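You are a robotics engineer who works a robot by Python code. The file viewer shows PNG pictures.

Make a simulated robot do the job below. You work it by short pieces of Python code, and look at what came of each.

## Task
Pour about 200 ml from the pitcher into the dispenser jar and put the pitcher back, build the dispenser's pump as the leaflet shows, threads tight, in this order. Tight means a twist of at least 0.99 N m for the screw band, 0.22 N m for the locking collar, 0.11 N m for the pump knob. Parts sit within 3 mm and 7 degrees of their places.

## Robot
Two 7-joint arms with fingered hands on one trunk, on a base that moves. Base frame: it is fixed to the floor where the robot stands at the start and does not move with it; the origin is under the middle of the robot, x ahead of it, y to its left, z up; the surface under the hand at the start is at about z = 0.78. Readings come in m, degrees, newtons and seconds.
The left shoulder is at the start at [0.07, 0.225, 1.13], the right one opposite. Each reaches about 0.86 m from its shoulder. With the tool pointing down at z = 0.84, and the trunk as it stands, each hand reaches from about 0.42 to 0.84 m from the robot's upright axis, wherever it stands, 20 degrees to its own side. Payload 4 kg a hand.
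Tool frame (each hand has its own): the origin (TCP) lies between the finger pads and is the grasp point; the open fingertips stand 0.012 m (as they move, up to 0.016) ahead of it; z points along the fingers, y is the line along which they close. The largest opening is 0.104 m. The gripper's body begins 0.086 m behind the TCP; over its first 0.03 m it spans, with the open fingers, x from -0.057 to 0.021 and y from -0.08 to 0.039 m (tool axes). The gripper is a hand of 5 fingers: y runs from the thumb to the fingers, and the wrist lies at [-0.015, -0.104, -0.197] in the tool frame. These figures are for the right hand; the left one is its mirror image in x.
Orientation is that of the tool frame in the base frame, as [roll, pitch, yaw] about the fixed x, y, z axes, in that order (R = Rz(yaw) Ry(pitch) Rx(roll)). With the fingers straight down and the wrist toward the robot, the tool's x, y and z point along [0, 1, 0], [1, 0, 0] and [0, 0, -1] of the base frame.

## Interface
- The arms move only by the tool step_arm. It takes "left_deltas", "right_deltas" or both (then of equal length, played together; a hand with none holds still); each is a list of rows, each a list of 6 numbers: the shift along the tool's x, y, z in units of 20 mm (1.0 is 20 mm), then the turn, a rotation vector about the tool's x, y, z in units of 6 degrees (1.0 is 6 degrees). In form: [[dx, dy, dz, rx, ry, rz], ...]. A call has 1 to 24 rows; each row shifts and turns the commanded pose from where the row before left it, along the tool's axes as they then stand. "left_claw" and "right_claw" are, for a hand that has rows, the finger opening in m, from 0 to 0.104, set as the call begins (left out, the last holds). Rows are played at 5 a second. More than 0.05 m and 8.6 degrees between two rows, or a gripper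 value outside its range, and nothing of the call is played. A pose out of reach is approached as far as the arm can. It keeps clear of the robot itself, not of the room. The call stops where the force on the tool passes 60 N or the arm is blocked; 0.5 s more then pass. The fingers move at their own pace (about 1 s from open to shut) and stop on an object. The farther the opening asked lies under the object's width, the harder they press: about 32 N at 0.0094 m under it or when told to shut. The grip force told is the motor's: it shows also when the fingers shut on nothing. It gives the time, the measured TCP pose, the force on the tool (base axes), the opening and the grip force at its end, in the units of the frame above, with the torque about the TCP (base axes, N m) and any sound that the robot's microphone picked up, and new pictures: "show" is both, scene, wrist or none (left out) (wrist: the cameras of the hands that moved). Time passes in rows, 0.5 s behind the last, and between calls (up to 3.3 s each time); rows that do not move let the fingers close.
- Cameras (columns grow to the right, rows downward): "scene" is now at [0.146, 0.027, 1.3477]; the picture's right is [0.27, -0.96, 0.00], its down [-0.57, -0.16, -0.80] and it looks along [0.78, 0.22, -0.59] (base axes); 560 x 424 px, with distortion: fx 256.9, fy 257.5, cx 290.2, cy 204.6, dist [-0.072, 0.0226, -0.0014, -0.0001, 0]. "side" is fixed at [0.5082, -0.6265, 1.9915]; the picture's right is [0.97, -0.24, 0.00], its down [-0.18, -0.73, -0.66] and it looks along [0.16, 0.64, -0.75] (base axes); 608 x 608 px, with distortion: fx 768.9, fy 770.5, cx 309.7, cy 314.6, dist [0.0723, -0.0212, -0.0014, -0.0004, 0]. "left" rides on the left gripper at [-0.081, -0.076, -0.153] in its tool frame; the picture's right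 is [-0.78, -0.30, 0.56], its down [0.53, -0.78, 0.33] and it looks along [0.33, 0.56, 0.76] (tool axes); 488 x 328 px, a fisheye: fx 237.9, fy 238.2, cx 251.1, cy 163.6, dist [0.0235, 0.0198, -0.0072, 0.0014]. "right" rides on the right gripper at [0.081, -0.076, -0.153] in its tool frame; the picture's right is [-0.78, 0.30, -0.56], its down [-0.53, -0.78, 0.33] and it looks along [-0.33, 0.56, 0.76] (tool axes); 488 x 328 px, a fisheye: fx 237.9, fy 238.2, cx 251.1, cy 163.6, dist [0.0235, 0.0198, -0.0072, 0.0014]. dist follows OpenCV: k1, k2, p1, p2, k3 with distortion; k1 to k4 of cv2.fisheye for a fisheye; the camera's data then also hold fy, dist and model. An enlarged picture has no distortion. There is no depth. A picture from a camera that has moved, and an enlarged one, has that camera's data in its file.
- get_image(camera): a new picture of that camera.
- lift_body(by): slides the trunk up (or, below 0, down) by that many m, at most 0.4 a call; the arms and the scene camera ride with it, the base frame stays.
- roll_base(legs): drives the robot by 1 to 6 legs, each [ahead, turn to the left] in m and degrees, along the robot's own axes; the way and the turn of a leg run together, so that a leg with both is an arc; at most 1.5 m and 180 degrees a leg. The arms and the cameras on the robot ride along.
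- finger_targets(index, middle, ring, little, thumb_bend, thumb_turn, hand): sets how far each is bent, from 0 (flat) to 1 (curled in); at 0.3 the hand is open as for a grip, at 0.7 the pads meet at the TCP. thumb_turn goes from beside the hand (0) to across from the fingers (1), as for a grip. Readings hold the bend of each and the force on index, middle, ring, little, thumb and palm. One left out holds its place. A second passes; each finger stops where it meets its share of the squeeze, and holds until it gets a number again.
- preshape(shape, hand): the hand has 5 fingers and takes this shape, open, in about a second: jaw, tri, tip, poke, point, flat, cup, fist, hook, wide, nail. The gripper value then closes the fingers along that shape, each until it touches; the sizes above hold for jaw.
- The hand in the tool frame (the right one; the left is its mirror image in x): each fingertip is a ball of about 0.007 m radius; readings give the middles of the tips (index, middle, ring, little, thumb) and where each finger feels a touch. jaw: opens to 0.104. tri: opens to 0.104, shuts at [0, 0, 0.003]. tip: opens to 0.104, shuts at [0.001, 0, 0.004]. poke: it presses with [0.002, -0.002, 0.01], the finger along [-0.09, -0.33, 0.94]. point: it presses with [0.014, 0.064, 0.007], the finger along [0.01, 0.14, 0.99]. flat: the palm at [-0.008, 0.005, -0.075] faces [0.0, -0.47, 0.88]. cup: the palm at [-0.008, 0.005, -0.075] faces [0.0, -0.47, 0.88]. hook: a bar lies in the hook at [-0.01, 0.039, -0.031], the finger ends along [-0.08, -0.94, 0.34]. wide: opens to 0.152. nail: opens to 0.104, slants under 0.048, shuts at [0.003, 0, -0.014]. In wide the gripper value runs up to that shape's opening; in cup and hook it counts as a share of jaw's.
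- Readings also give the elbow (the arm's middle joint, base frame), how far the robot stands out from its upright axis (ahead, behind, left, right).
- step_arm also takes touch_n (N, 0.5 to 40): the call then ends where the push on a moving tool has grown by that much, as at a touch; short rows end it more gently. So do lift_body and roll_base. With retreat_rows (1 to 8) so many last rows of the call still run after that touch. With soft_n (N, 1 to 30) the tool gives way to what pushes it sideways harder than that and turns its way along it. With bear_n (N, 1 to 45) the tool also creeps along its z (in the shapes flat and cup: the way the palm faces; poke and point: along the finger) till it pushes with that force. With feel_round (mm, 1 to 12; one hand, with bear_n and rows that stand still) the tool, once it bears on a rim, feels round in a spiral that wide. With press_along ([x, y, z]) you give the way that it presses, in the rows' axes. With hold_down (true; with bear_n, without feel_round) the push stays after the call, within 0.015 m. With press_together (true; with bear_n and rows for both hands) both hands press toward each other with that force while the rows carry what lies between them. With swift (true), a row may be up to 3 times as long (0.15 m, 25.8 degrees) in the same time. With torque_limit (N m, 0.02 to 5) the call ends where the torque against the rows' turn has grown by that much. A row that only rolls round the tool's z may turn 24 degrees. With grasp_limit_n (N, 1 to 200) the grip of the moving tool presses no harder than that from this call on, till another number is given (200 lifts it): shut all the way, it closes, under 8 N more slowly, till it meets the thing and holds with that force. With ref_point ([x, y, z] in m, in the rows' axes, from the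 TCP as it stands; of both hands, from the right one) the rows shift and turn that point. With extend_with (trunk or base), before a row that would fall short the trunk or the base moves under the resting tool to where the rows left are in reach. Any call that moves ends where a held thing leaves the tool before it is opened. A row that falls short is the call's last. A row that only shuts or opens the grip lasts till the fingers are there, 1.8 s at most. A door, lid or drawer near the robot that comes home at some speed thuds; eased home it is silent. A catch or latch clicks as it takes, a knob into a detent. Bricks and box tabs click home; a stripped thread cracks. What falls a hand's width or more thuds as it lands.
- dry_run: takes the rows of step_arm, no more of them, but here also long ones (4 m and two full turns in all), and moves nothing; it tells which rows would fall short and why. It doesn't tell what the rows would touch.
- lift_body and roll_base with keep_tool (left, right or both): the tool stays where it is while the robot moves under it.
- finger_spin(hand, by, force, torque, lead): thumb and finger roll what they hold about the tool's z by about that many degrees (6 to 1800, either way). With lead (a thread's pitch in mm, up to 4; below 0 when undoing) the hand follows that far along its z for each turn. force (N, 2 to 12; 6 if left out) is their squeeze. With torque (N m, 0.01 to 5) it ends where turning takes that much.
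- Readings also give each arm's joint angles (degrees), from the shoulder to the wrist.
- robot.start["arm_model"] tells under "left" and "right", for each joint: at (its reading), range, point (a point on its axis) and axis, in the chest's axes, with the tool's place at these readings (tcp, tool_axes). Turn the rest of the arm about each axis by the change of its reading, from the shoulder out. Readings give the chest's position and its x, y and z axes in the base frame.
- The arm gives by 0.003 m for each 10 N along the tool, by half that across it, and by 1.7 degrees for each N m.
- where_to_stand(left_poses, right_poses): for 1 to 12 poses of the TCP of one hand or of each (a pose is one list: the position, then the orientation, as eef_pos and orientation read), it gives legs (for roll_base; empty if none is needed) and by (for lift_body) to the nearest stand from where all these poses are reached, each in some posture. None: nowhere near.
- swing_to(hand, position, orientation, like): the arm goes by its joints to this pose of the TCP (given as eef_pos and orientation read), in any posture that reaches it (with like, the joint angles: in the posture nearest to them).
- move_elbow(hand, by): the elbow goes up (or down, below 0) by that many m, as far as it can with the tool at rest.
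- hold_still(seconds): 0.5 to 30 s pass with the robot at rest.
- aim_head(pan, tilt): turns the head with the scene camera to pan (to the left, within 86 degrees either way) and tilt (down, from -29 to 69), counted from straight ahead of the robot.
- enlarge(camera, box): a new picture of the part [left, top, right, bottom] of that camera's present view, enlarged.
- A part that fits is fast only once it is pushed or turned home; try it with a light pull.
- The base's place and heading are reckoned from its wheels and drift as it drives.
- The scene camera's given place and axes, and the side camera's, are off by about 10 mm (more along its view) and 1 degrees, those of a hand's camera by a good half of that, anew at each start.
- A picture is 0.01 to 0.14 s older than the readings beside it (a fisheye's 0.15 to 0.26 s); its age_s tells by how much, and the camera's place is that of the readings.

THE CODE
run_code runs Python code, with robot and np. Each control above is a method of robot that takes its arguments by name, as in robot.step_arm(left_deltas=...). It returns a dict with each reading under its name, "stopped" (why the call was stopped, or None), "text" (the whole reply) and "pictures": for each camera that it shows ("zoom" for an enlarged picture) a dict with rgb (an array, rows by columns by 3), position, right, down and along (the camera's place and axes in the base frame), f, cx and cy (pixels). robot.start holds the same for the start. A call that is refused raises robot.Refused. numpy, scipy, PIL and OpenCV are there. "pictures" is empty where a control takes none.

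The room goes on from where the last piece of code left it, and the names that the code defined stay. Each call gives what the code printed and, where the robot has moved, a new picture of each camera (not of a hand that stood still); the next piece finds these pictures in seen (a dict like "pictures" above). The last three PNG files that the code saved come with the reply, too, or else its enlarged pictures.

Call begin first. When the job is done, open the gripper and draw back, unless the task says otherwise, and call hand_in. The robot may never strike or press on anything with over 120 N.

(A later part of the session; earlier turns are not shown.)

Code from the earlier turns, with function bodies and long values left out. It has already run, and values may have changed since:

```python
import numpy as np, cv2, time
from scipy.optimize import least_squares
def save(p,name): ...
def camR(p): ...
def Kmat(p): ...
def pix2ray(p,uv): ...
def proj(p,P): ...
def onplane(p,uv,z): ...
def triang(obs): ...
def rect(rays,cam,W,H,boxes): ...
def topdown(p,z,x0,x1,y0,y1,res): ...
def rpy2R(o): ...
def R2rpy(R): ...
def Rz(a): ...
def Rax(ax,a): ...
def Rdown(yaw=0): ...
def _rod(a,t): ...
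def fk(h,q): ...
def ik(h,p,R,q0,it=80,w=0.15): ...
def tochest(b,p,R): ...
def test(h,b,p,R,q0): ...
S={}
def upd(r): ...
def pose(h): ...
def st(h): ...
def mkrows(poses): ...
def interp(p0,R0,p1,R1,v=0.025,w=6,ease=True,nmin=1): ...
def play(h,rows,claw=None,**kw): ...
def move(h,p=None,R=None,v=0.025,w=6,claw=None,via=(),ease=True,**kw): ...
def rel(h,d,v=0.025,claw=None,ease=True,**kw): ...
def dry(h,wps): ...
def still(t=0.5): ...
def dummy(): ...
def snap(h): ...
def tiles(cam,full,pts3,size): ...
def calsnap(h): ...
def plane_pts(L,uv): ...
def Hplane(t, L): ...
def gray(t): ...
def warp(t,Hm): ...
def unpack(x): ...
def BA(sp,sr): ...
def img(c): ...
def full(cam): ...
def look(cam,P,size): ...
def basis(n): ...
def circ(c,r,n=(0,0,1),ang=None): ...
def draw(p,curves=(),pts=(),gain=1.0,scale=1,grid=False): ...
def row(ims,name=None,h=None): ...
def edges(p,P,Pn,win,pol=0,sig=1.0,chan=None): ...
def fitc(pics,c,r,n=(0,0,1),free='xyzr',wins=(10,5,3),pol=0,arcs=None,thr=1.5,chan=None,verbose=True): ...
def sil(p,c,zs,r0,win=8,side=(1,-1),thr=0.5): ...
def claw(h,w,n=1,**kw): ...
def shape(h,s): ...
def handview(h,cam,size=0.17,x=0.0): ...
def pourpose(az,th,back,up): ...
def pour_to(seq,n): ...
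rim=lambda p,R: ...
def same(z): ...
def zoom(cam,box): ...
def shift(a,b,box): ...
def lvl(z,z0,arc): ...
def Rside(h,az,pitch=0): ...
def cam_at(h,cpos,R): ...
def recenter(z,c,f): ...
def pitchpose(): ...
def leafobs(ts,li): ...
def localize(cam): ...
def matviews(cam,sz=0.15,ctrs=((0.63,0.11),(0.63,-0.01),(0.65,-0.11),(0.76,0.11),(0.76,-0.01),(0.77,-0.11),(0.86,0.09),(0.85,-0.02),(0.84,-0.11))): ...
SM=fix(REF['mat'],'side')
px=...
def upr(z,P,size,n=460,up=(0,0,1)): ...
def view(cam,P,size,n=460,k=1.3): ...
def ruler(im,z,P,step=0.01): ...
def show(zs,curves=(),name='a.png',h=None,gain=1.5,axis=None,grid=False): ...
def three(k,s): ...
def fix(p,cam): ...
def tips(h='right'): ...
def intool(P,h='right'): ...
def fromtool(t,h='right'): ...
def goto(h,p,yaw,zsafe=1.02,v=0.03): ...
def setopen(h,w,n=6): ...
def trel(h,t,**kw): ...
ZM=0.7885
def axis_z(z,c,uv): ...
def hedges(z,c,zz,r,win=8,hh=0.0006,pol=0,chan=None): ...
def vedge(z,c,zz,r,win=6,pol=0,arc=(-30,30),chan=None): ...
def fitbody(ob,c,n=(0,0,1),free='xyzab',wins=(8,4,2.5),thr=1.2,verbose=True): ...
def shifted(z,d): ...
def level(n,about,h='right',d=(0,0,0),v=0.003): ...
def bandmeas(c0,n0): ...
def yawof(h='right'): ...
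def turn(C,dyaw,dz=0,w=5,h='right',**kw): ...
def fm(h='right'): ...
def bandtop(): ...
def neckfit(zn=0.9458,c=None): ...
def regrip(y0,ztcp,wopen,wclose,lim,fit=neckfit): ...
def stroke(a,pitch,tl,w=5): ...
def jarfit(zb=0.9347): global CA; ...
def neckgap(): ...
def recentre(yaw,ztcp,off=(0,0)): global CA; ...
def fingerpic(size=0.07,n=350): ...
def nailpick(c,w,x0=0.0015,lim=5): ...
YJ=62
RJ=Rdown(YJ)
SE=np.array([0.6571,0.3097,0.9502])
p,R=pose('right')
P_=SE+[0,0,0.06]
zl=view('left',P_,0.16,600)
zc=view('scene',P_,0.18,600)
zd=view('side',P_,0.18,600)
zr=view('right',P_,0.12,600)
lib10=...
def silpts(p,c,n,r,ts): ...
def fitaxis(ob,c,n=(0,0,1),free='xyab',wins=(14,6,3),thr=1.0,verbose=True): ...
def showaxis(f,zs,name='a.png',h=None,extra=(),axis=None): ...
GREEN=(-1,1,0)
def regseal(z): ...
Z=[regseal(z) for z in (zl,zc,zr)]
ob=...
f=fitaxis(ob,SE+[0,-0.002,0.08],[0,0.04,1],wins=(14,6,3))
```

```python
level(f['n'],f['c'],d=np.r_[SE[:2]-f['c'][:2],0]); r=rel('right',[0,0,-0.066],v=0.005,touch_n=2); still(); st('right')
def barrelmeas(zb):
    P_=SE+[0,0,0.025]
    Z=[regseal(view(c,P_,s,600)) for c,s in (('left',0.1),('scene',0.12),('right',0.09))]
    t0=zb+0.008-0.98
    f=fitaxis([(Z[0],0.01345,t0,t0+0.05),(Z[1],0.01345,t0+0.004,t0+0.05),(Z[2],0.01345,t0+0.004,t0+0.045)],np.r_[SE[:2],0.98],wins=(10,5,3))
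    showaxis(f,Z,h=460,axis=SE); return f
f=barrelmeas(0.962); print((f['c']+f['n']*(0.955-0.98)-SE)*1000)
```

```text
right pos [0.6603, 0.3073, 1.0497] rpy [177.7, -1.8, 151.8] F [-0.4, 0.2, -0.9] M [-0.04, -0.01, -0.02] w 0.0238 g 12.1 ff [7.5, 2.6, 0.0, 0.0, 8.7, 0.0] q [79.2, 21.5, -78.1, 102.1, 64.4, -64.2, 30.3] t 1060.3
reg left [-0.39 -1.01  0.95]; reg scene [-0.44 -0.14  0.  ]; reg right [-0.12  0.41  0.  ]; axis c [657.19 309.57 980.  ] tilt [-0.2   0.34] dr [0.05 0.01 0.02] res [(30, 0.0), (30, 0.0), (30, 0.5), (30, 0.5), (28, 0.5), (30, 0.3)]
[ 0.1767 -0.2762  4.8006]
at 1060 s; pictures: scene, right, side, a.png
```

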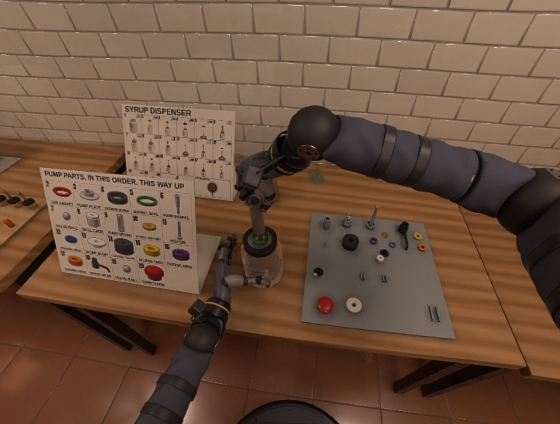

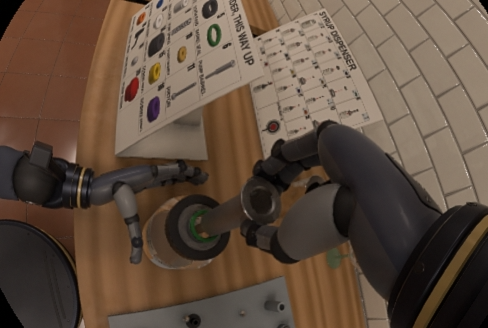

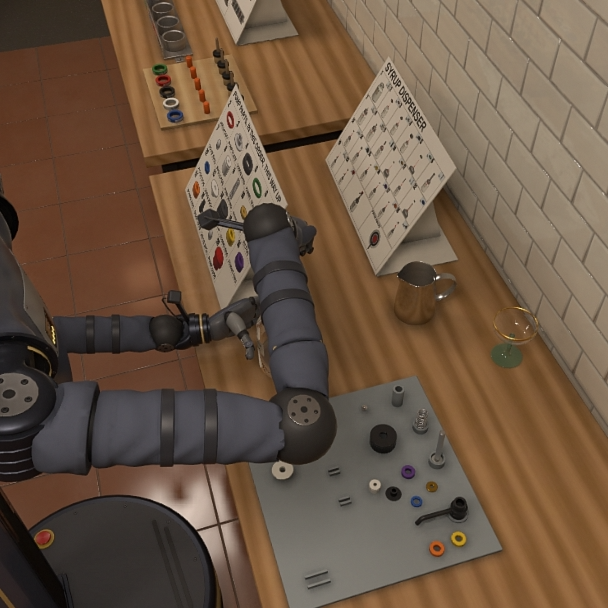

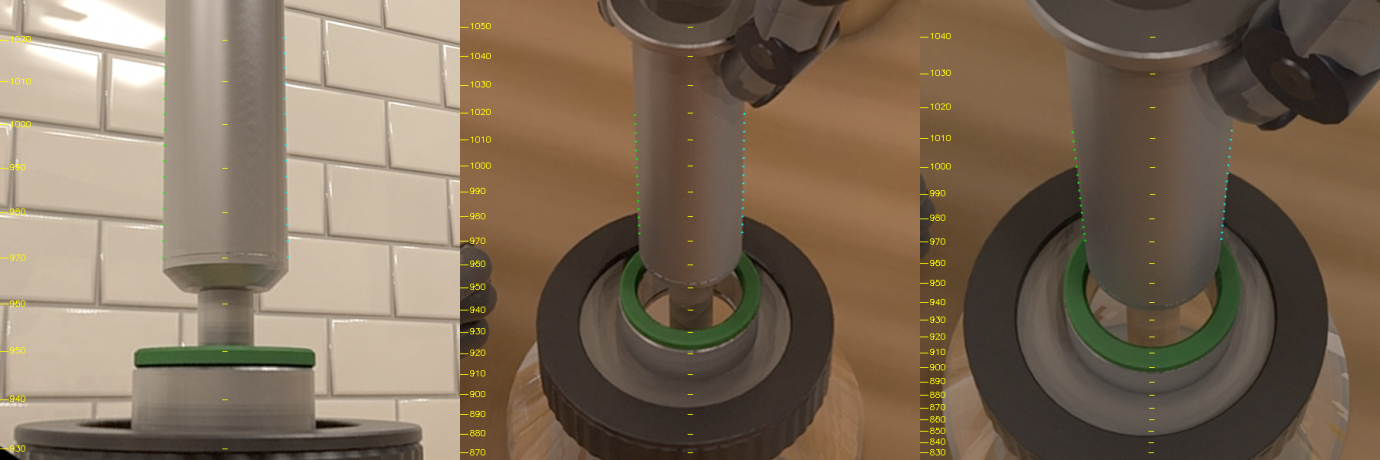

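```python
rel('right',[-0.0001,0.0003,-0.008],v=0.003)
r=rel('right',[0.0002,-0.0003,-0.030],v=0.002,ease=False,touch_n=3); fm()
if not r['stopped']: r=rel('right',[0.0001,-0.0002,-0.0465],v=0.003,touch_n=3); fm()
still(); show([view('left',SE+[0,0,0.01],0.08,500),view('right',SE+[0,0,0.01],0.08,500)],axis=SE)
```

```text
r yaw 61.7 z 1.0113 F [-0.7, -0.1, -0.9] M [0.03, -0.02, 0.01] g 12.2 ff [7.5, 2.2, 0.1, 0.0, 8.4, 0.0] | L F [-0.5, 0.3, 0.5] M [0.01, 0.03, 0.0]
r yaw 61.7 z 0.9648 F [1.5, 0.4, -0.2] M [0.0, -0.05, 0.01] g 12.4 ff [7.5, 2.2, 0.1, 0.1, 8.2, 0.0] | L F [-0.1, -0.3, 0.1] M [-0.01, 0.0, -0.01]
at 1070 s; pictures: scene, right, side, a.png
```

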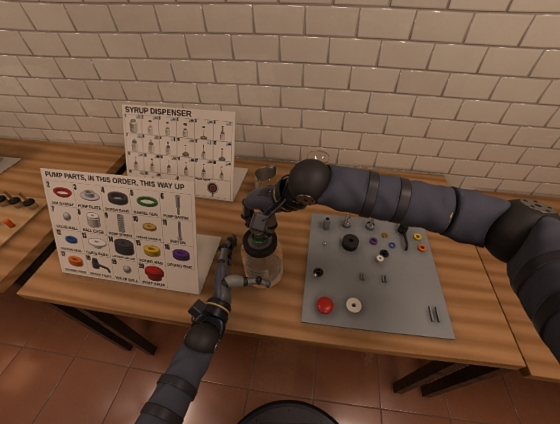

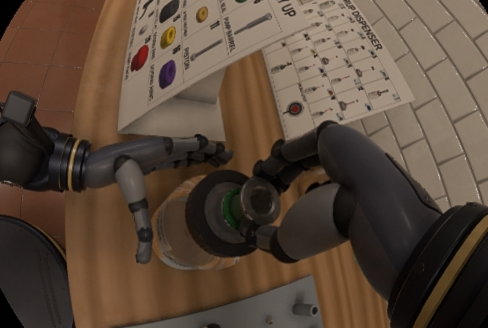

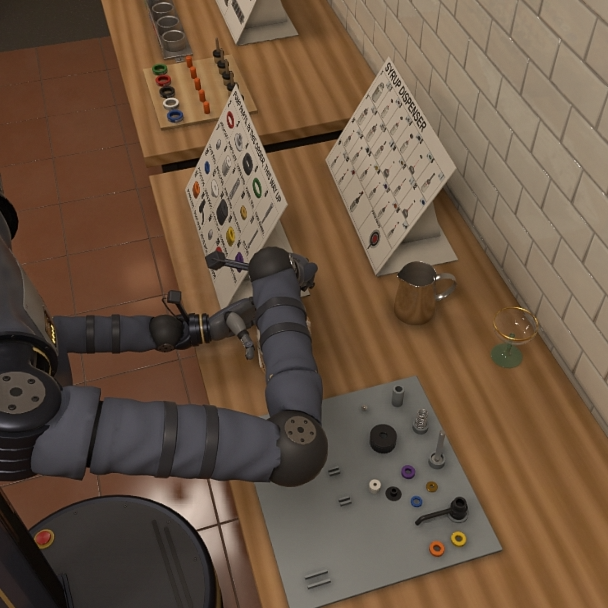

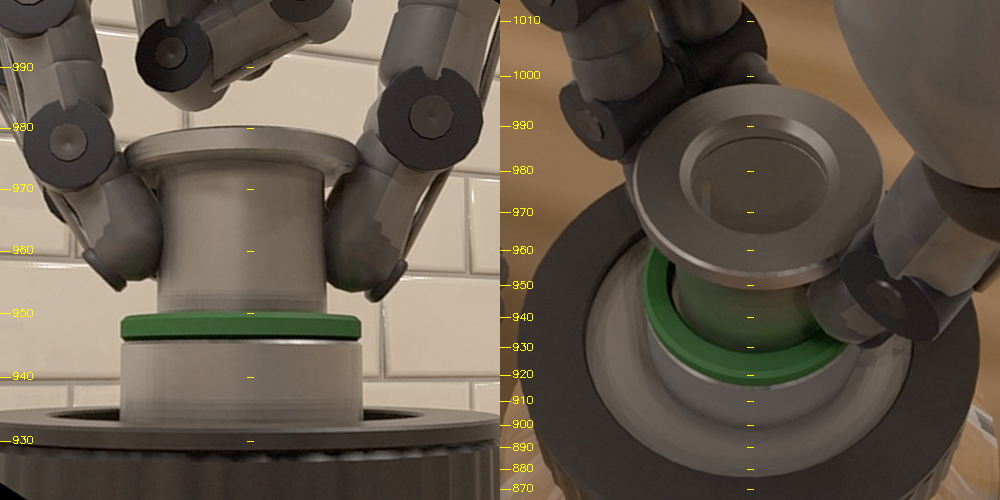

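```python
rel('right',[0,0,-0.001])
ims=[]
for w in (0.0265,0.030,0.0335,0.037,0.0405,0.05):
    claw('right',w,3); print(w,S['right_gripper_width'],S['right_finger forces'])
    if w in(0.030,0.037): ims.append(view('left',SE+[0,0,0.01],0.08,400))
rel('right',[0,0,0.025],v=0.006); still()
show(ims+[view('left',SE+[0,0,0.002],0.06,400),view('right',SE+[0,0,0.002],0.06,400)],axis=SE)
```

```text
0.0265 0.0275 [0.5, 0.1, 0.0, 0.0, 0.6, 0.0]
0.03 0.0312 [1.1, 0.0, 0.0, 0.1, 1.1, 0.1]
0.0335 0.0338 [1.0, 0.1, 0.0, 0.0, 0.9, 0.1]
0.037 0.0369 [0.0, 0.0, 0.0, 0.0, 0.1, 0.1]
0.0405 0.0404 [0.0, 0.1, 0.0, 0.0, 0.0, 0.0]
0.05 0.0487 [0.0, 0.1, 0.0, 0.1, 0.1, 0.0]
at 1079 s; pictures: scene, right, side, a.png
```

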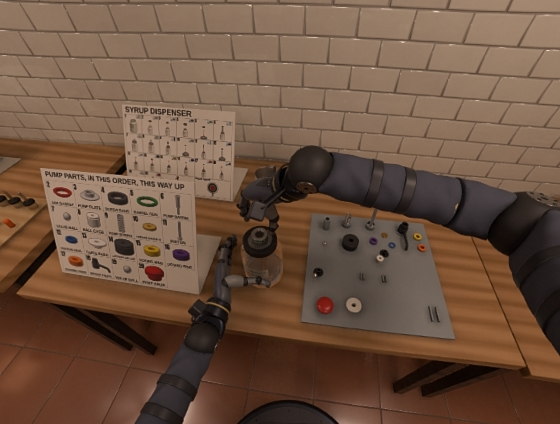

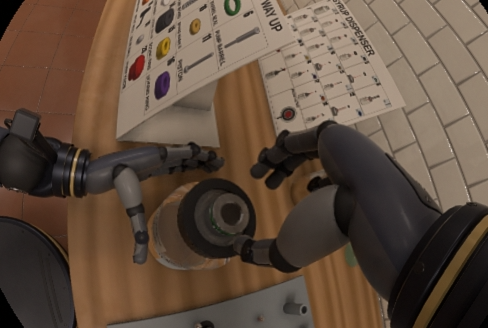

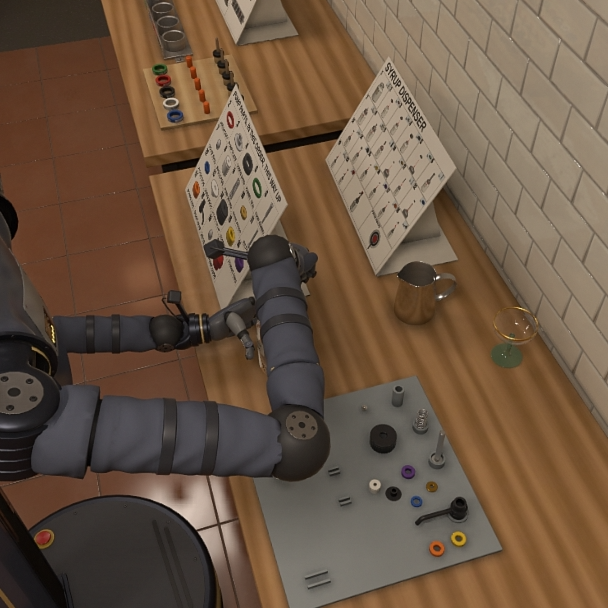

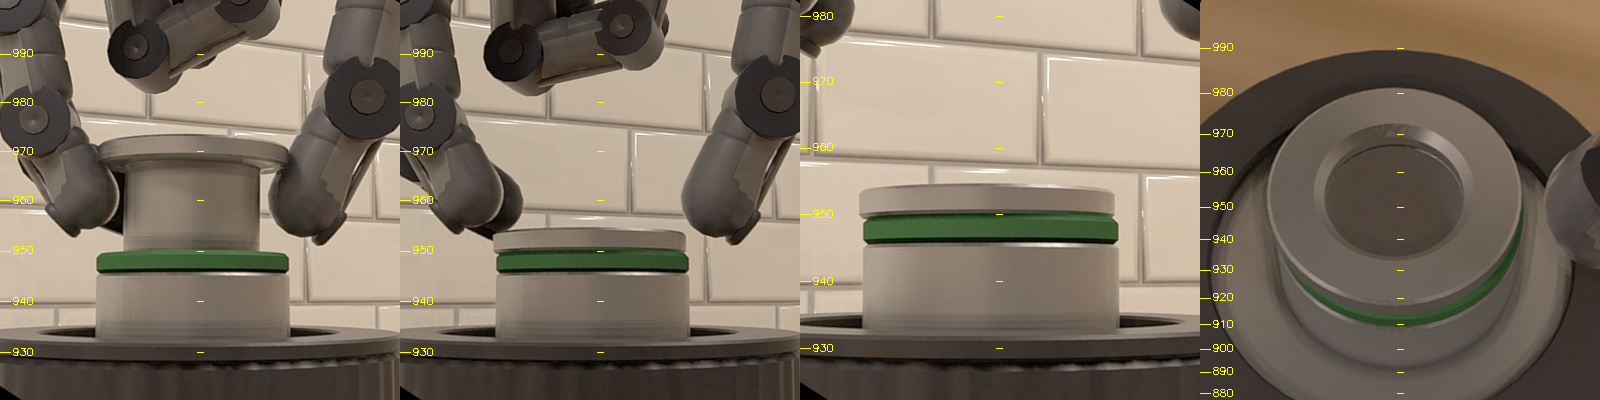

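```python
zr=view('right',SE+[0,0,0.004],0.06,500)
fo=fitc(zr,SE+[0,0,0.0038],0.0188,free='xy',arcs=[(100,260)],wins=(10,4,3)); fb=fitc(zr,fo['c']-[0,0,0.002],0.0103,free='xyr',arcs=[(-70,70)],wins=(8,4,3))
BM=np.r_[fo['c'][:2],0.954]
lib11=r'''
def fitball(z,c,r,free_r=True,wins=(12,6,3),arcs=((0,358),)):
    """sphere outline; centre is kept at height c[2] (or at ZM+r if c[2] is None)"""
    def cen(x): return np.r_[x[:2],ZM+x[2] if c[2] is None else c[2]]
    def pts(x,ang,dr=0):
        C=cen(x);v=C-z['position'];D=np.linalg.norm(v);v/=D;rr=x[2]+dr
        a=np.cross(v,[0,0,1]);a/=np.linalg.norm(a);b=np.cross(a,v);t=np.radians(ang)
        return C-v*rr*rr/D+rr*np.sqrt(1-(rr/D)**2)*(np.outer(np.cos(t),a)+np.outer(np.sin(t),b))
    x=np.array([c[0],c[1],r],float);k=3 if free_r else 2
    for win in wins:
        D=[]
        for a0,a1 in arcs:
            ang=np.arange(a0,a1,3.);q,n,e,ok=edges(z,pts(x,ang),pts(x,ang,0.0005),win);ok&=e>1;D.append((ang[ok],q[ok],n[ok]))
        res=lambda y:np.concatenate([np.sum((proj(z,pts(np.r_[y,x[k:]],a))-q)*n,axis=1) for a,q,n in D if len(a)])
        y=x[:k]
        for fs in (win/2,0.7): y=least_squares(res,y,loss='cauchy',f_scale=fs,x_scale=0.001).x
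        x[:k]=y
    e=res(y);print('ball c',np.round(cen(x)*1000,2),'r %.2f'%(x[2]*1000),'inl %d/%d'%((abs(e)<1).sum(),len(e)))
    return dict(c=cen(x),r=x[2],P=pts(x,np.arange(0,360,8.)))
'''
open('lib11.py','w').write(lib11); exec(lib11)
rel('right',[0,0,0.01]); shape('right','nail'); claw('right',0.022,6)
BB=onplane(SM,px['ballB'][0],0.7935); BA_=onplane(SM,px['ballA'][0],0.7935); print(BB,BA_)
goto('right',BB+[0,0,0.02],45,zsafe=0.99); still(); st('right')
z1=view('right',BB,0.05,500); z2=view('right',BA_,0.03,400); z3=view('scene',BB,0.05,400); z4=view('scene',BA_,0.05,400)
show([z1,z2,z3,z4],grid=True)
```

```text
circle c [0.6573 0.3108 0.954 ] r 18.80 tilt [0. 0.] inl 73/81 med 0.29
circle c [0.6577 0.3108 0.952 ] r 10.49 tilt [0. 0.] inl 71/71 med 0.02
[0.6664 0.1711 0.7935] [0.7773 0.1565 0.7935]
right pos [0.6669, 0.1719, 0.8125] rpy [179.9, 0.1, 135.3] F [-0.6, 0.1, 0.9] M [0.0, 0.01, 0.0] w 0.0224 g 0.0 ff [0.1, 0.0, 0.1, 0.0, 0.0, 0.0] q [54.4, 37.5, -88.6, 102.8, 30.7, -48.1, 46.5] t 1087.1
at 1087 s; pictures: scene, right, side, a.png
```

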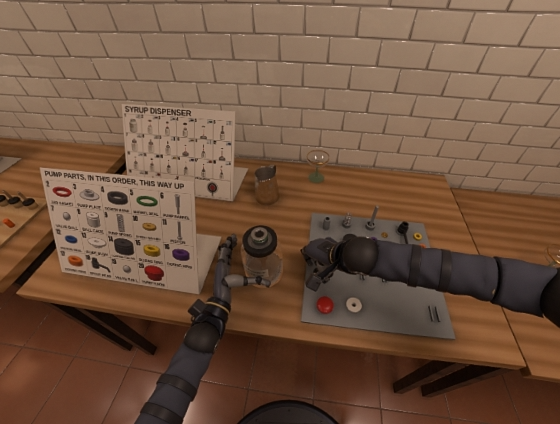

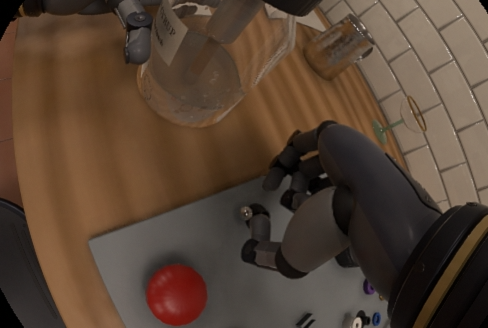

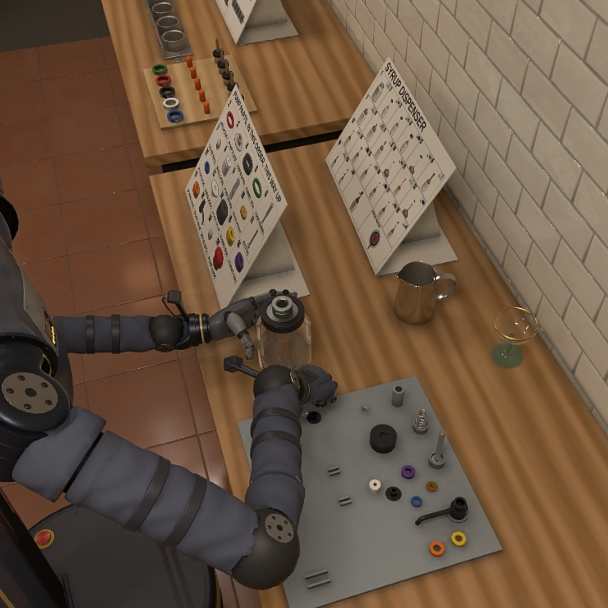

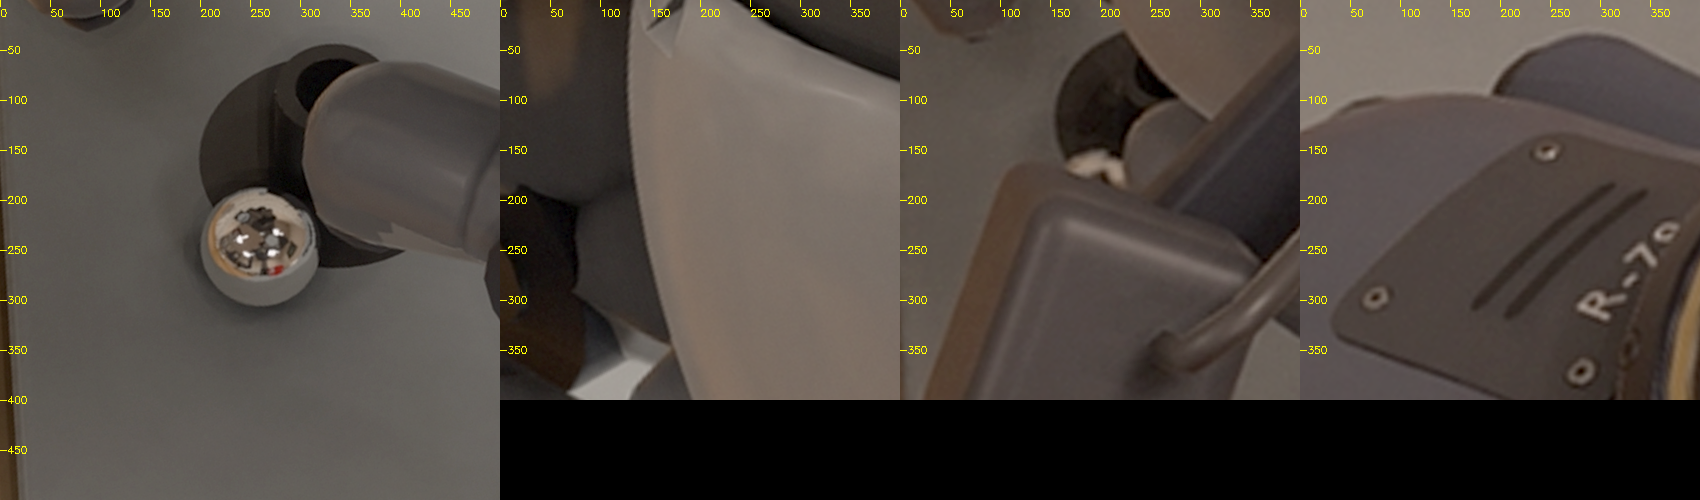

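```python
c0=onplane(z1,(260,247),0.7945); b=fitball(z1,[c0[0],c0[1],None],0.006,wins=(6,3)); print(intool(b['c']),tips()[[0,4]])
def nailpick(c,w,x0=0.0015,lim=5,lift=0.025,wcmd=None,y0=-0.0004):
    d=intool(c); trel('right',[d[0]-x0,d[1]-y0,0]); 
    rel('right',[0,0,ZM-0.0062+0.004-pose('right')[0][2]],v=0.005,touch_n=3)
    r=rel('right',[0,0,-0.007],v=0.001,ease=False,touch_n=2); print('touch z',pose('right')[0][2],S['right_finger forces'],tips()[[0,4]].tolist())
    upd(robot.step_arm(right_deltas=[[0]*6]*3,bear_n=3))
    upd(robot.step_arm(right_deltas=[[0]*6]*7,right_claw=float(max(0,w-0.012) if wcmd is None else wcmd),grasp_limit_n=lim,bear_n=3)); st('right'); print(tips()[[0,4]].tolist(),S['right_touch'])
    rel('right',[0,0,lift],v=0.003); still(); print(S['right_gripper_width'],S['right_finger forces'],tips()[[0,4]].tolist(),S['right_touch'])
nailpick(b['c'],0.012,x0=0.0028,lim=3,lift=0.006,wcmd=0.002)
c0=fromtool([0.0028,0,-0.0125]); za=look('right',c0,0.04)
still(15); zb=same(za); print(S['right_gripper_width'],S['right_finger forces'],tips()[[0,4]].tolist(),S['right_touch'])
show([upr(za,c0,0.04,500),upr(zb,c0,0.04,500),view('side',c0,0.06,500)],grid=True)
```

```text
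ball c [666.14 170.08 794.44] r 5.94 inl 89/112
[-0.0007 -0.0019  0.0181] [[ 0.0028  0.0178 -0.0136]
 [ 0.002  -0.0194 -0.0152]]
STOPPED: stopped in row 8 (right hand): the force on the tool changed by as much as was asked; the commanded pose now lies on the row's line, as far along as the tool got
touch z 0.7809 [1.4, 0.0, 0.1, 0.0, 0.0, 0.1] [[0.002, 0.0186, -0.0139], [0.002, -0.0194, -0.0152]]
right pos [0.6685, 0.1705, 0.7804] rpy [179.8, 0.1, 135.3] F [1.4, -0.1, 3.8] M [0.03, -0.03, 0.01] w 0.0087 g 4.0 ff [5.3, 0.0, 0.0, 0.0, 2.9, 0.0] q [51.2, 36.3, -88.7, 98.1, 28.2, -44.2, 45.9] t 1095.2
[[0.0044, 0.0099, -0.0146], [0.0015, -0.0129, -0.0154]] [[0.0053, 0.009, -0.0111], None, None, None, [0.0023, -0.0069, -0.0145]]
0.0084 [2.2, 0.0, 0.0, 0.0, 2.3, 0.0] [[0.0022, 0.01, -0.0142], [0.0015, -0.0129, -0.0154]] [[0.0044, 0.0049, -0.0129], None, None, None, [0.0021, -0.0072, -0.014]]
0.008 [3.3, 0.0, 0.1, 0.0, 3.3, 0.0] [[0.0029, 0.0098, -0.014], [0.0027, -0.0127, -0.016]] [[0.004, 0.0047, -0.0132], None, None, None, [0.0033, -0.0067, -0.0144]]
at 1112 s; pictures: scene, right, side, a.png
```

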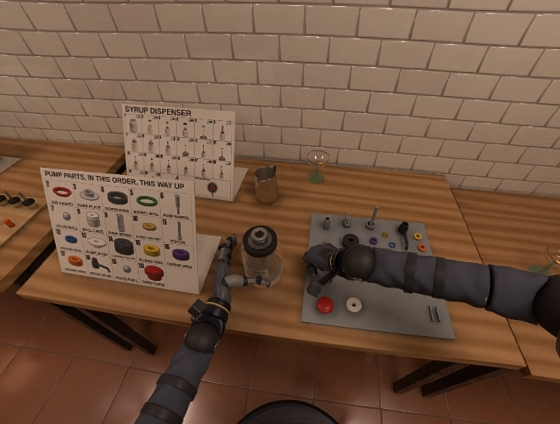

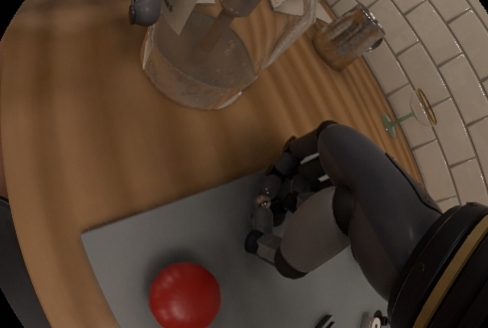

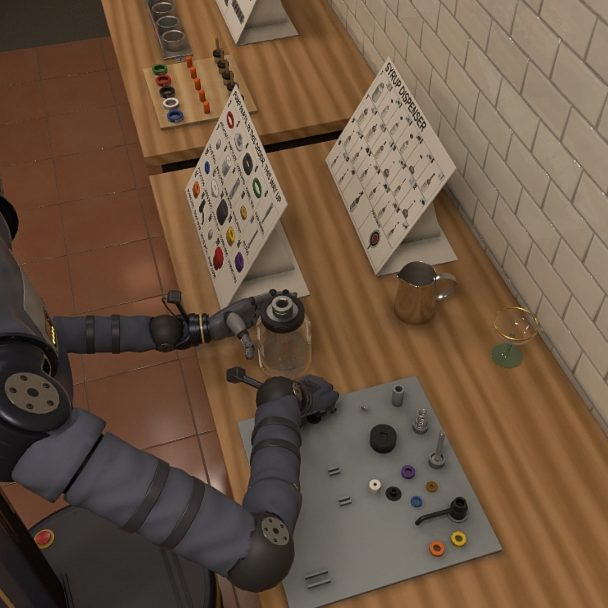

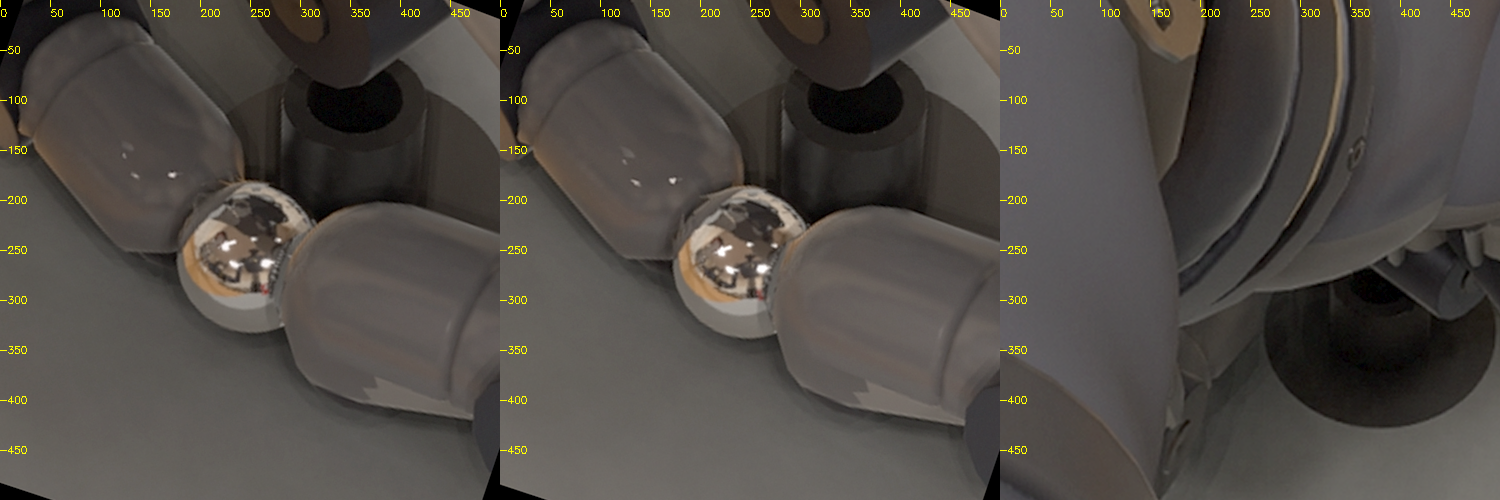

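```python
tb=np.array([0.0042,-0.001,-0.0125])
goto('right',BM+[0,0,0.014]-RJ@tb,YJ,zsafe=0.975,v=0.025); still(); print(S['right_finger forces'],S['right_touch'])
zr=view('right',BM+[0,0,0.005],0.05,500); zl=view('left',BM+[0,0,0.005],0.05,500)
fb=fitc(zr,BM-[0,0,0.002],0.0105,free='xy',arcs=[(-70,30)],wins=(12,4,3))
show([zr,zl],[fb['P'],circ(fromtool(tb),0.006)],axis=BM,grid=False)
```

```text
[2.4, 0.0, 0.0, 0.0, 2.3, 0.0] [[0.0044, 0.0042, -0.0129], None, None, None, [0.0026, -0.007, -0.0142]]
circle c [0.6583 0.3108 0.952 ] r 10.50 tilt [0. 0.] inl 51/51 med 0.01
at 1117 s; pictures: scene, right, side, a.png
```

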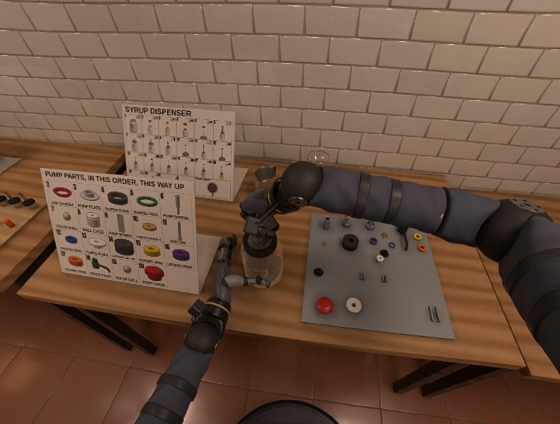

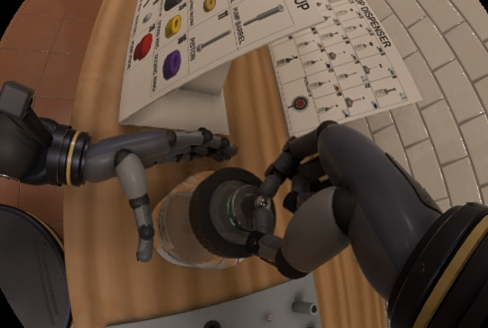

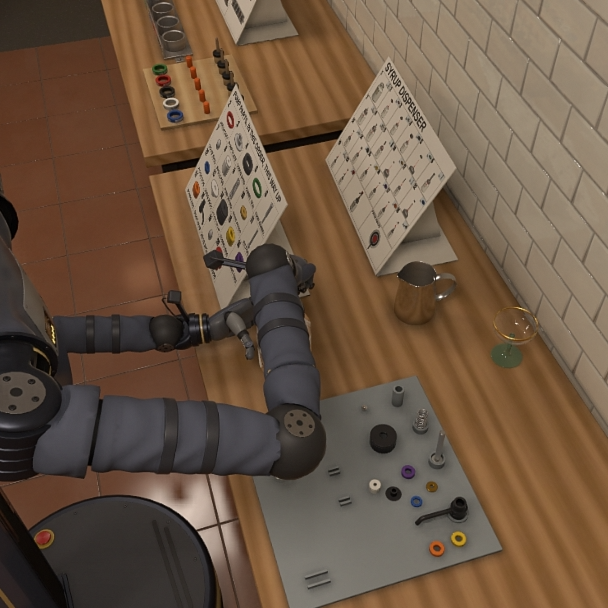

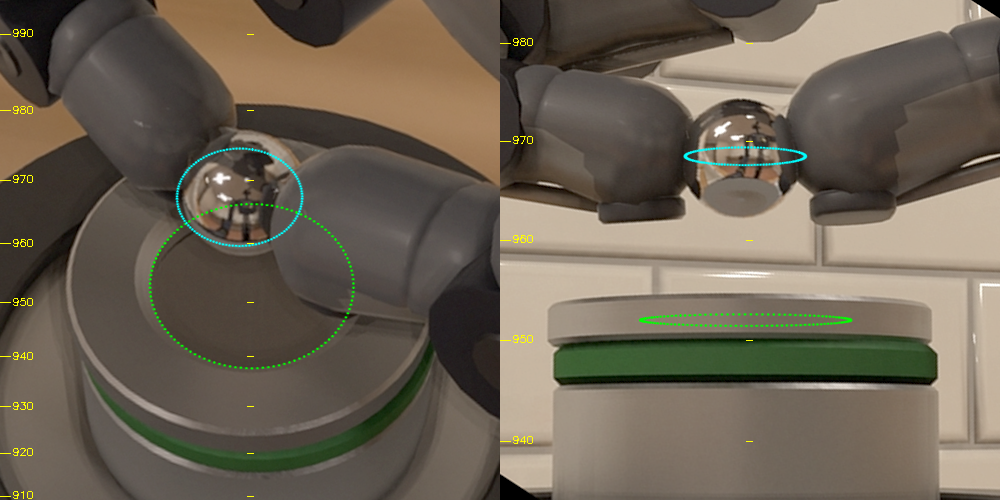

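```python
rel('right',[0.0003,0.0003,-0.0063],v=0.002)
r=claw('right',0.02,5); print([l for l in r['text'].split('\n') if 'sound' in l or 'heard' in l]); still(1)
rel('right',[0,0,0.03],v=0.008)
# look down the bore
Rv=Rax(RJ@[0.68,0.73,0],-28)@RJ; pv=cam_at('right',BM+[-0.012,-0.003,0.2],Rv); print(pv,Rv[:,2],dry('right',[(pv,Rv)])[:120])
show([view('left',BM,0.08,400),view('right',BM,0.1,400)])
```

```text
['heard: thud']
[0.8159 0.3522 1.0722] [ 0.4535  0.1213 -0.8829] every row is in reach
right fingertips at the last pose, as now bent (base frame): [[0.814, 0.368, 1.089], [0.8, 0.339,
at 1122 s; pictures: scene, right, side, a.png
```

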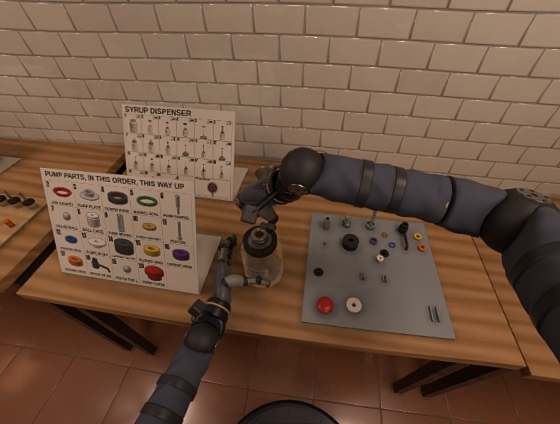

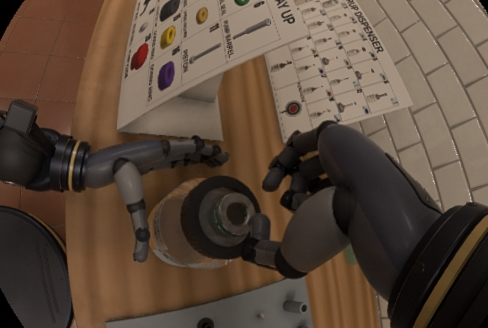

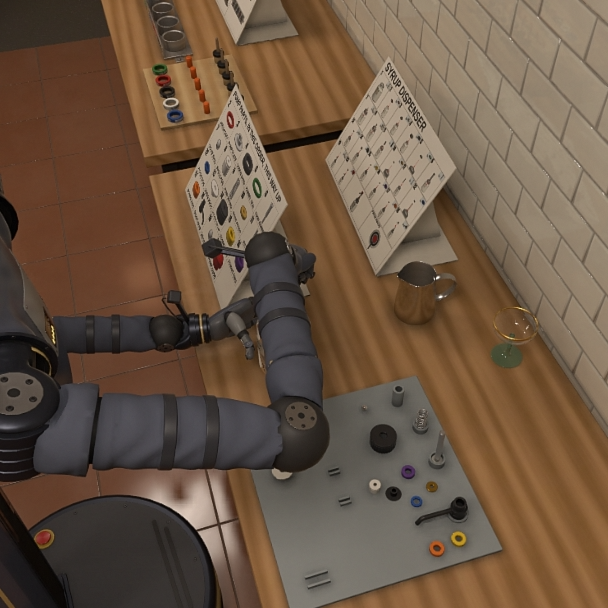

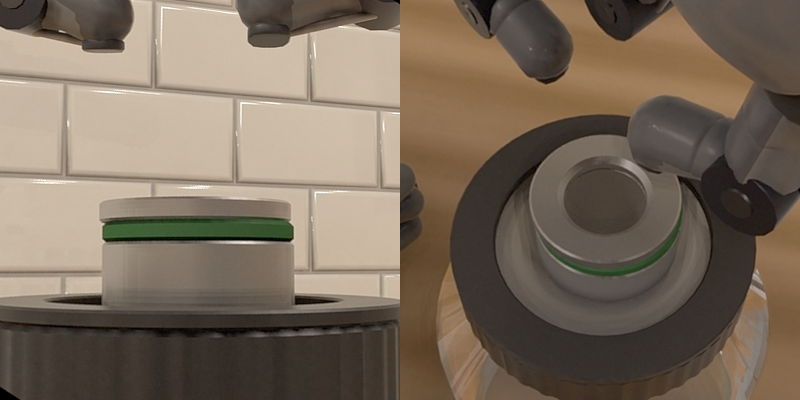

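```python
_upd0=upd
def upd(r):
    if r.get('heard'): print('HEARD:',r['heard'])
    return _upd0(r)
def lookbore(h=0.16,size=0.04,z=None):
    pv=cam_at('right',np.r_[BM[:2],BM[2]+h],RJ); goto('right',pv,YJ,zsafe=min(pv[2],pose('right')[0][2])); still()
    zz=look('right',BM,size); return upr(zz,BM,size,500,up=(1,0,0))
zb=lookbore(); show([zb],gain=2.0)
```

```text
at 1125 s; pictures: scene, right, side, a.png
```

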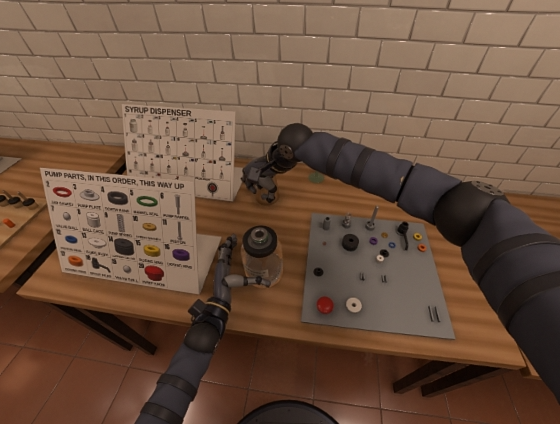

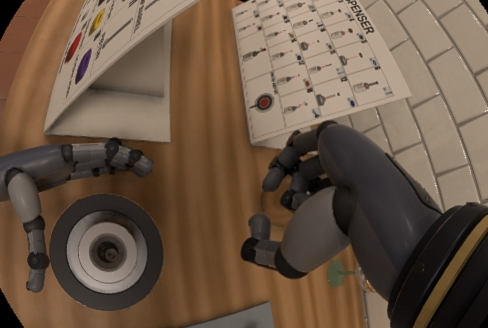

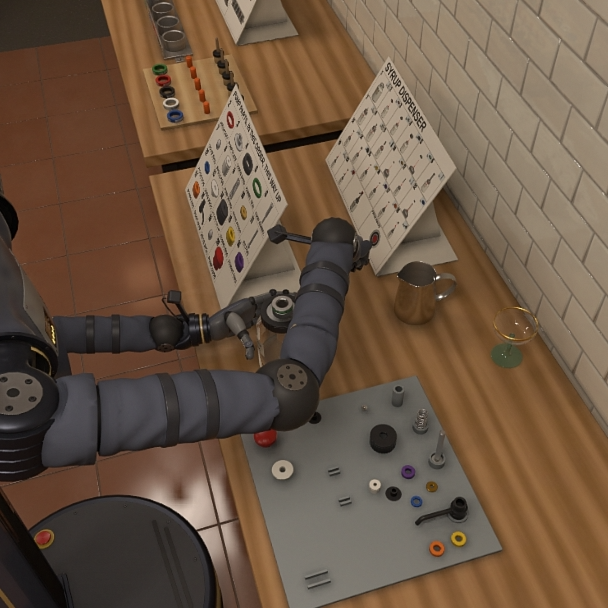

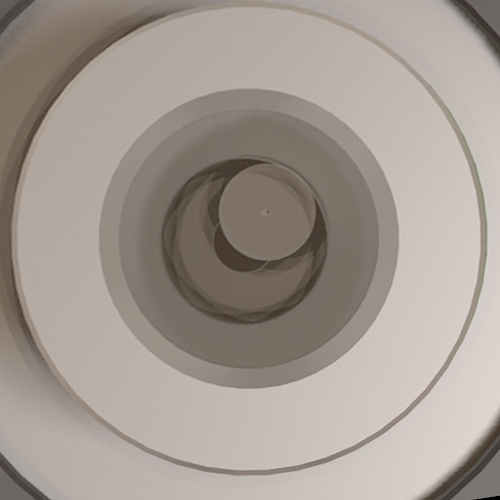

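```python
ims=[]
for k in range(3):
    still(3); ims.append(upr(look('right',BM,0.03),BM,0.022,400,up=(1,0,0)))
show(ims,gain=2.0)
```

```text
at 1134 s; pictures: scene, side, a.png
```

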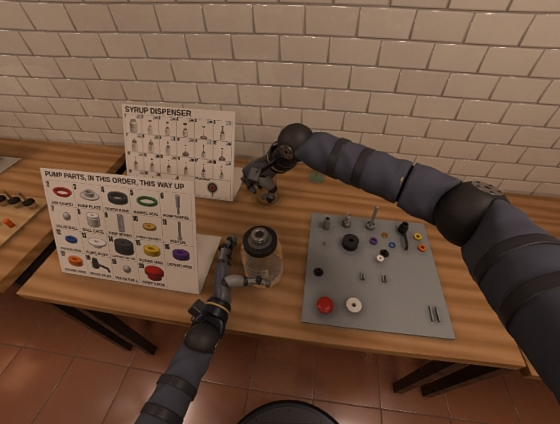

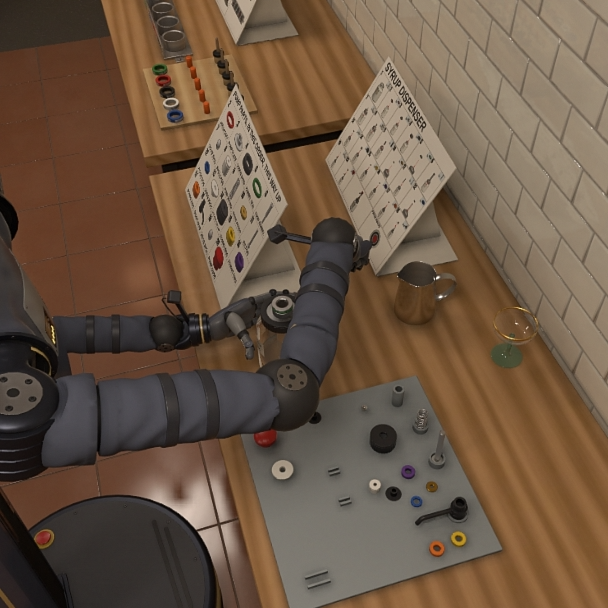

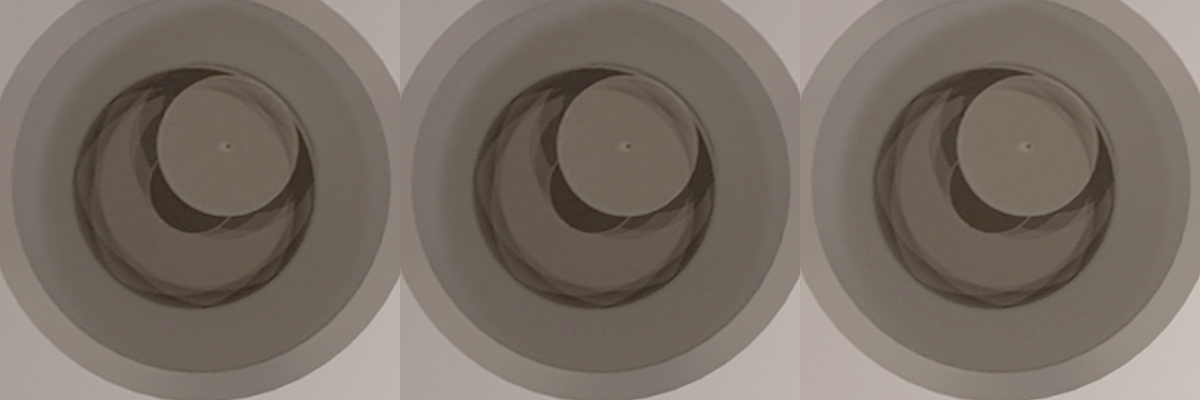

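```python
JB=np.array([0.6568,0.3105,0.862]); d=intool(JB,'left'); print(d)
trel('left',[0,d[1]+0.005,d[2]-0.001],v=0.003,touch_n=2.5)
claw('left',0.07,14,grasp_limit_n=4); claw('left',0.06,4,grasp_limit_n=10); st('left')
ims=[upr(look('right',BM,0.04),BM,0.03,400,up=(1,0,0))]
upd(robot.step_arm(left_deltas=[[0,0,0.15,0,0,0],[0]*6,[0,0,-0.4,0,0,0],[0]*6,[0]*6])); still(1.5); st('left')
ims.append(upr(look('right',BM+[-0.003,0.003,0],0.04),BM+[-0.003,0.003,0],0.03,400,up=(1,0,0)))
show(ims,gain=2.0)
```

```text
[-0.0003 -0.0118  0.0171]
left pos [0.659, 0.3158, 0.8621] rpy [73.3, 89.6, 31.5] F [-1.4, 1.9, 0.0] M [0.05, -0.13, -0.03] w 0.1232 g 10.3 ff [6.6, 0.6, 1.5, 0.1, 7.6, 0.1] q [-12.8, 3.2, -13.1, 92.4, -7.3, 11.2, 97.0] t 1140.6
left pos [0.6553, 0.318, 0.8621] rpy [95.0, 89.7, 53.1] F [2.1, 1.2, 1.2] M [0.0, -0.03, -0.05] w 0.1228 g 10.5 ff [3.0, 0.7, 1.5, 0.0, 3.2, 0.0] q [-13.3, 3.9, -13.2, 93.2, -7.0, 10.9, 97.3] t 1143.4
at 1143 s; pictures: scene, left, side, a.png
```

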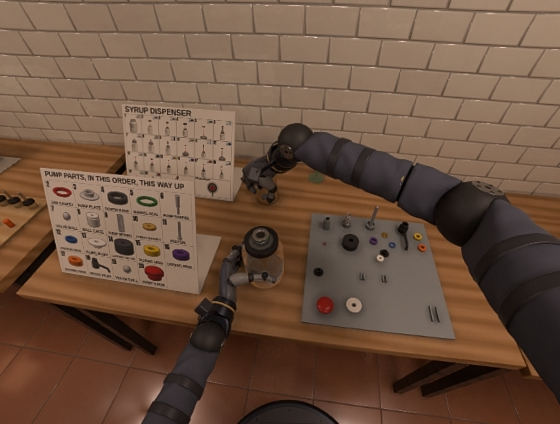

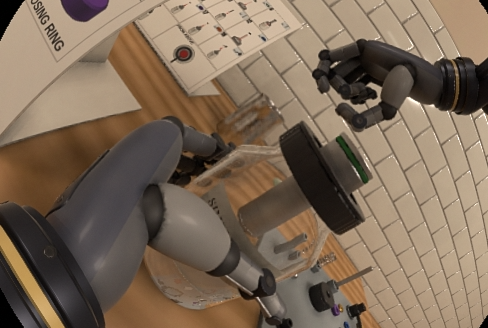

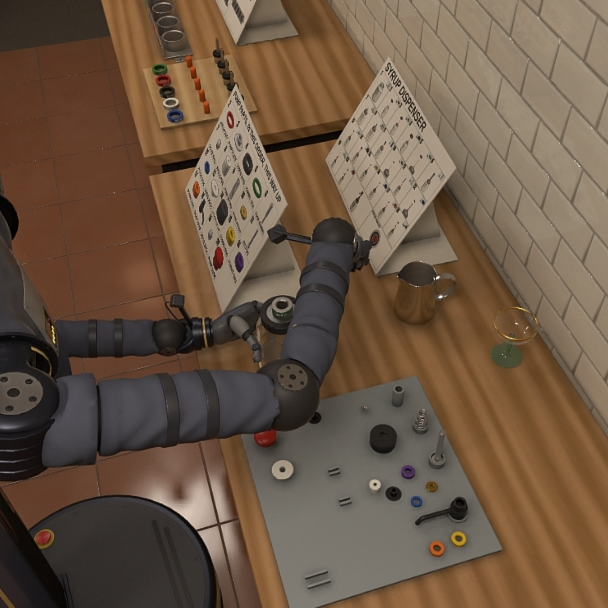

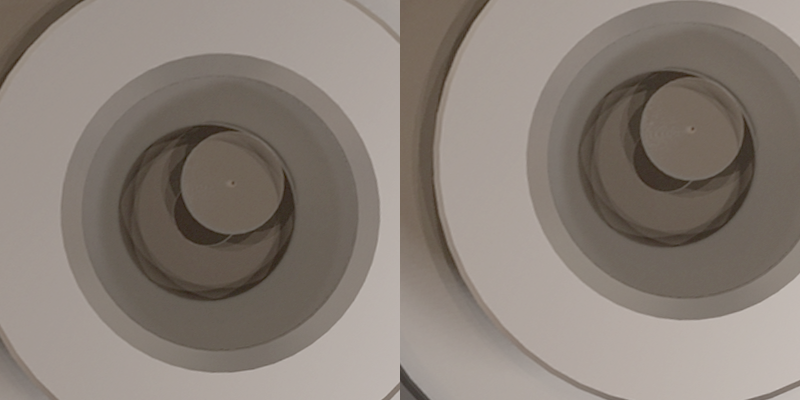

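```python
trel('left',[0,0,0.004],v=0.002)
for w in (0.05,0.04,0.03):
    claw('left',w,5,grasp_limit_n=200); print(S['left_grasp_force'],S['left_finger forces'],S['left_gripper_width'])
    if S['left_grasp_force']>28: break
print(S['left_touch'])
def borepic(size=0.03):
    z=upr(look('right',BM,0.06),BM,0.06,500,up=(1,0,0))
    f=fitc(z,BM,0.0125,free='xy',wins=(60,25,8,3),pol=1,verbose=False); print('mouth',f['c'],f['inl'])
    return upr(look('right',f['c'],size*1.3),f['c'],size,400,up=(1,0,0)),f['c']
z0_,c=borepic(); print(intool(np.r_[c[:2],0.862],'left'))
def tipjar(c,ang,hold=1.0):
    p,R=pose('left'); piv=np.r_[c[:2],0.777]-0.047*R[:,2]*[1,1,0]; ax=np.cross([0,0,1],-R[:,2]); ps=[]
    for a in np.linspace(0,ang,int(ang*1.5)+1):
        Q=Rax(ax,a); ps.append((piv+Q@(p-piv),Q@R))
    r=play('left',mkrows(ps),touch_n=15); st('left'); still(hold); z=view('scene',np.r_[c[:2],0.86],0.25,400)
    if not r['stopped']: play('left',mkrows(ps[::-1]))
    still(1); st('left'); return z
if S['left_grasp_force']>25:
    zs_=tipjar(c,7); z1_,c=borepic(); show([z0_,zs_,z1_],gain=1.8)
else: dummy()
```

```text
31.9 [19.6, 13.5, 5.9, 3.1, 42.6, 0.0] 0.0942
[[-0.0056, 0.0433, 0.0023], [0.0112, 0.0431, 0.0044], [0.0275, 0.0434, 0.0006], [0.0425, 0.039, -0.0126], [-0.0017, -0.0588, -0.0054]]
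mouth [0.6585 0.3041 0.954 ] 47
[-0.0004 -0.0083  0.007 ]
left pos [0.651, 0.3209, 0.8649] rpy [3.0, 83.4, -38.7] F [0.7, -1.2, -1.0] M [0.21, 0.12, 0.02] w 0.0941 g 31.8 ff [20.3, 13.5, 5.9, 4.2, 42.5, 0.0] q [-12.9, 3.5, -12.7, 89.1, -4.8, 19.7, 98.8] t 1148.0
left pos [0.6576, 0.3161, 0.8609] rpy [121.8, 89.5, 79.9] F [-2.8, 0.4, -1.6] M [0.18, -0.01, -0.06] w 0.0946 g 32.0 ff [20.0, 12.6, 5.7, 3.5, 43.1, 0.0] q [-13.0, 3.7, -13.4, 93.0, -6.6, 10.6, 96.4] t 1152.2
mouth [0.6593 0.304  0.954 ] 44
at 1152 s; pictures: scene, left, side, a.png
```

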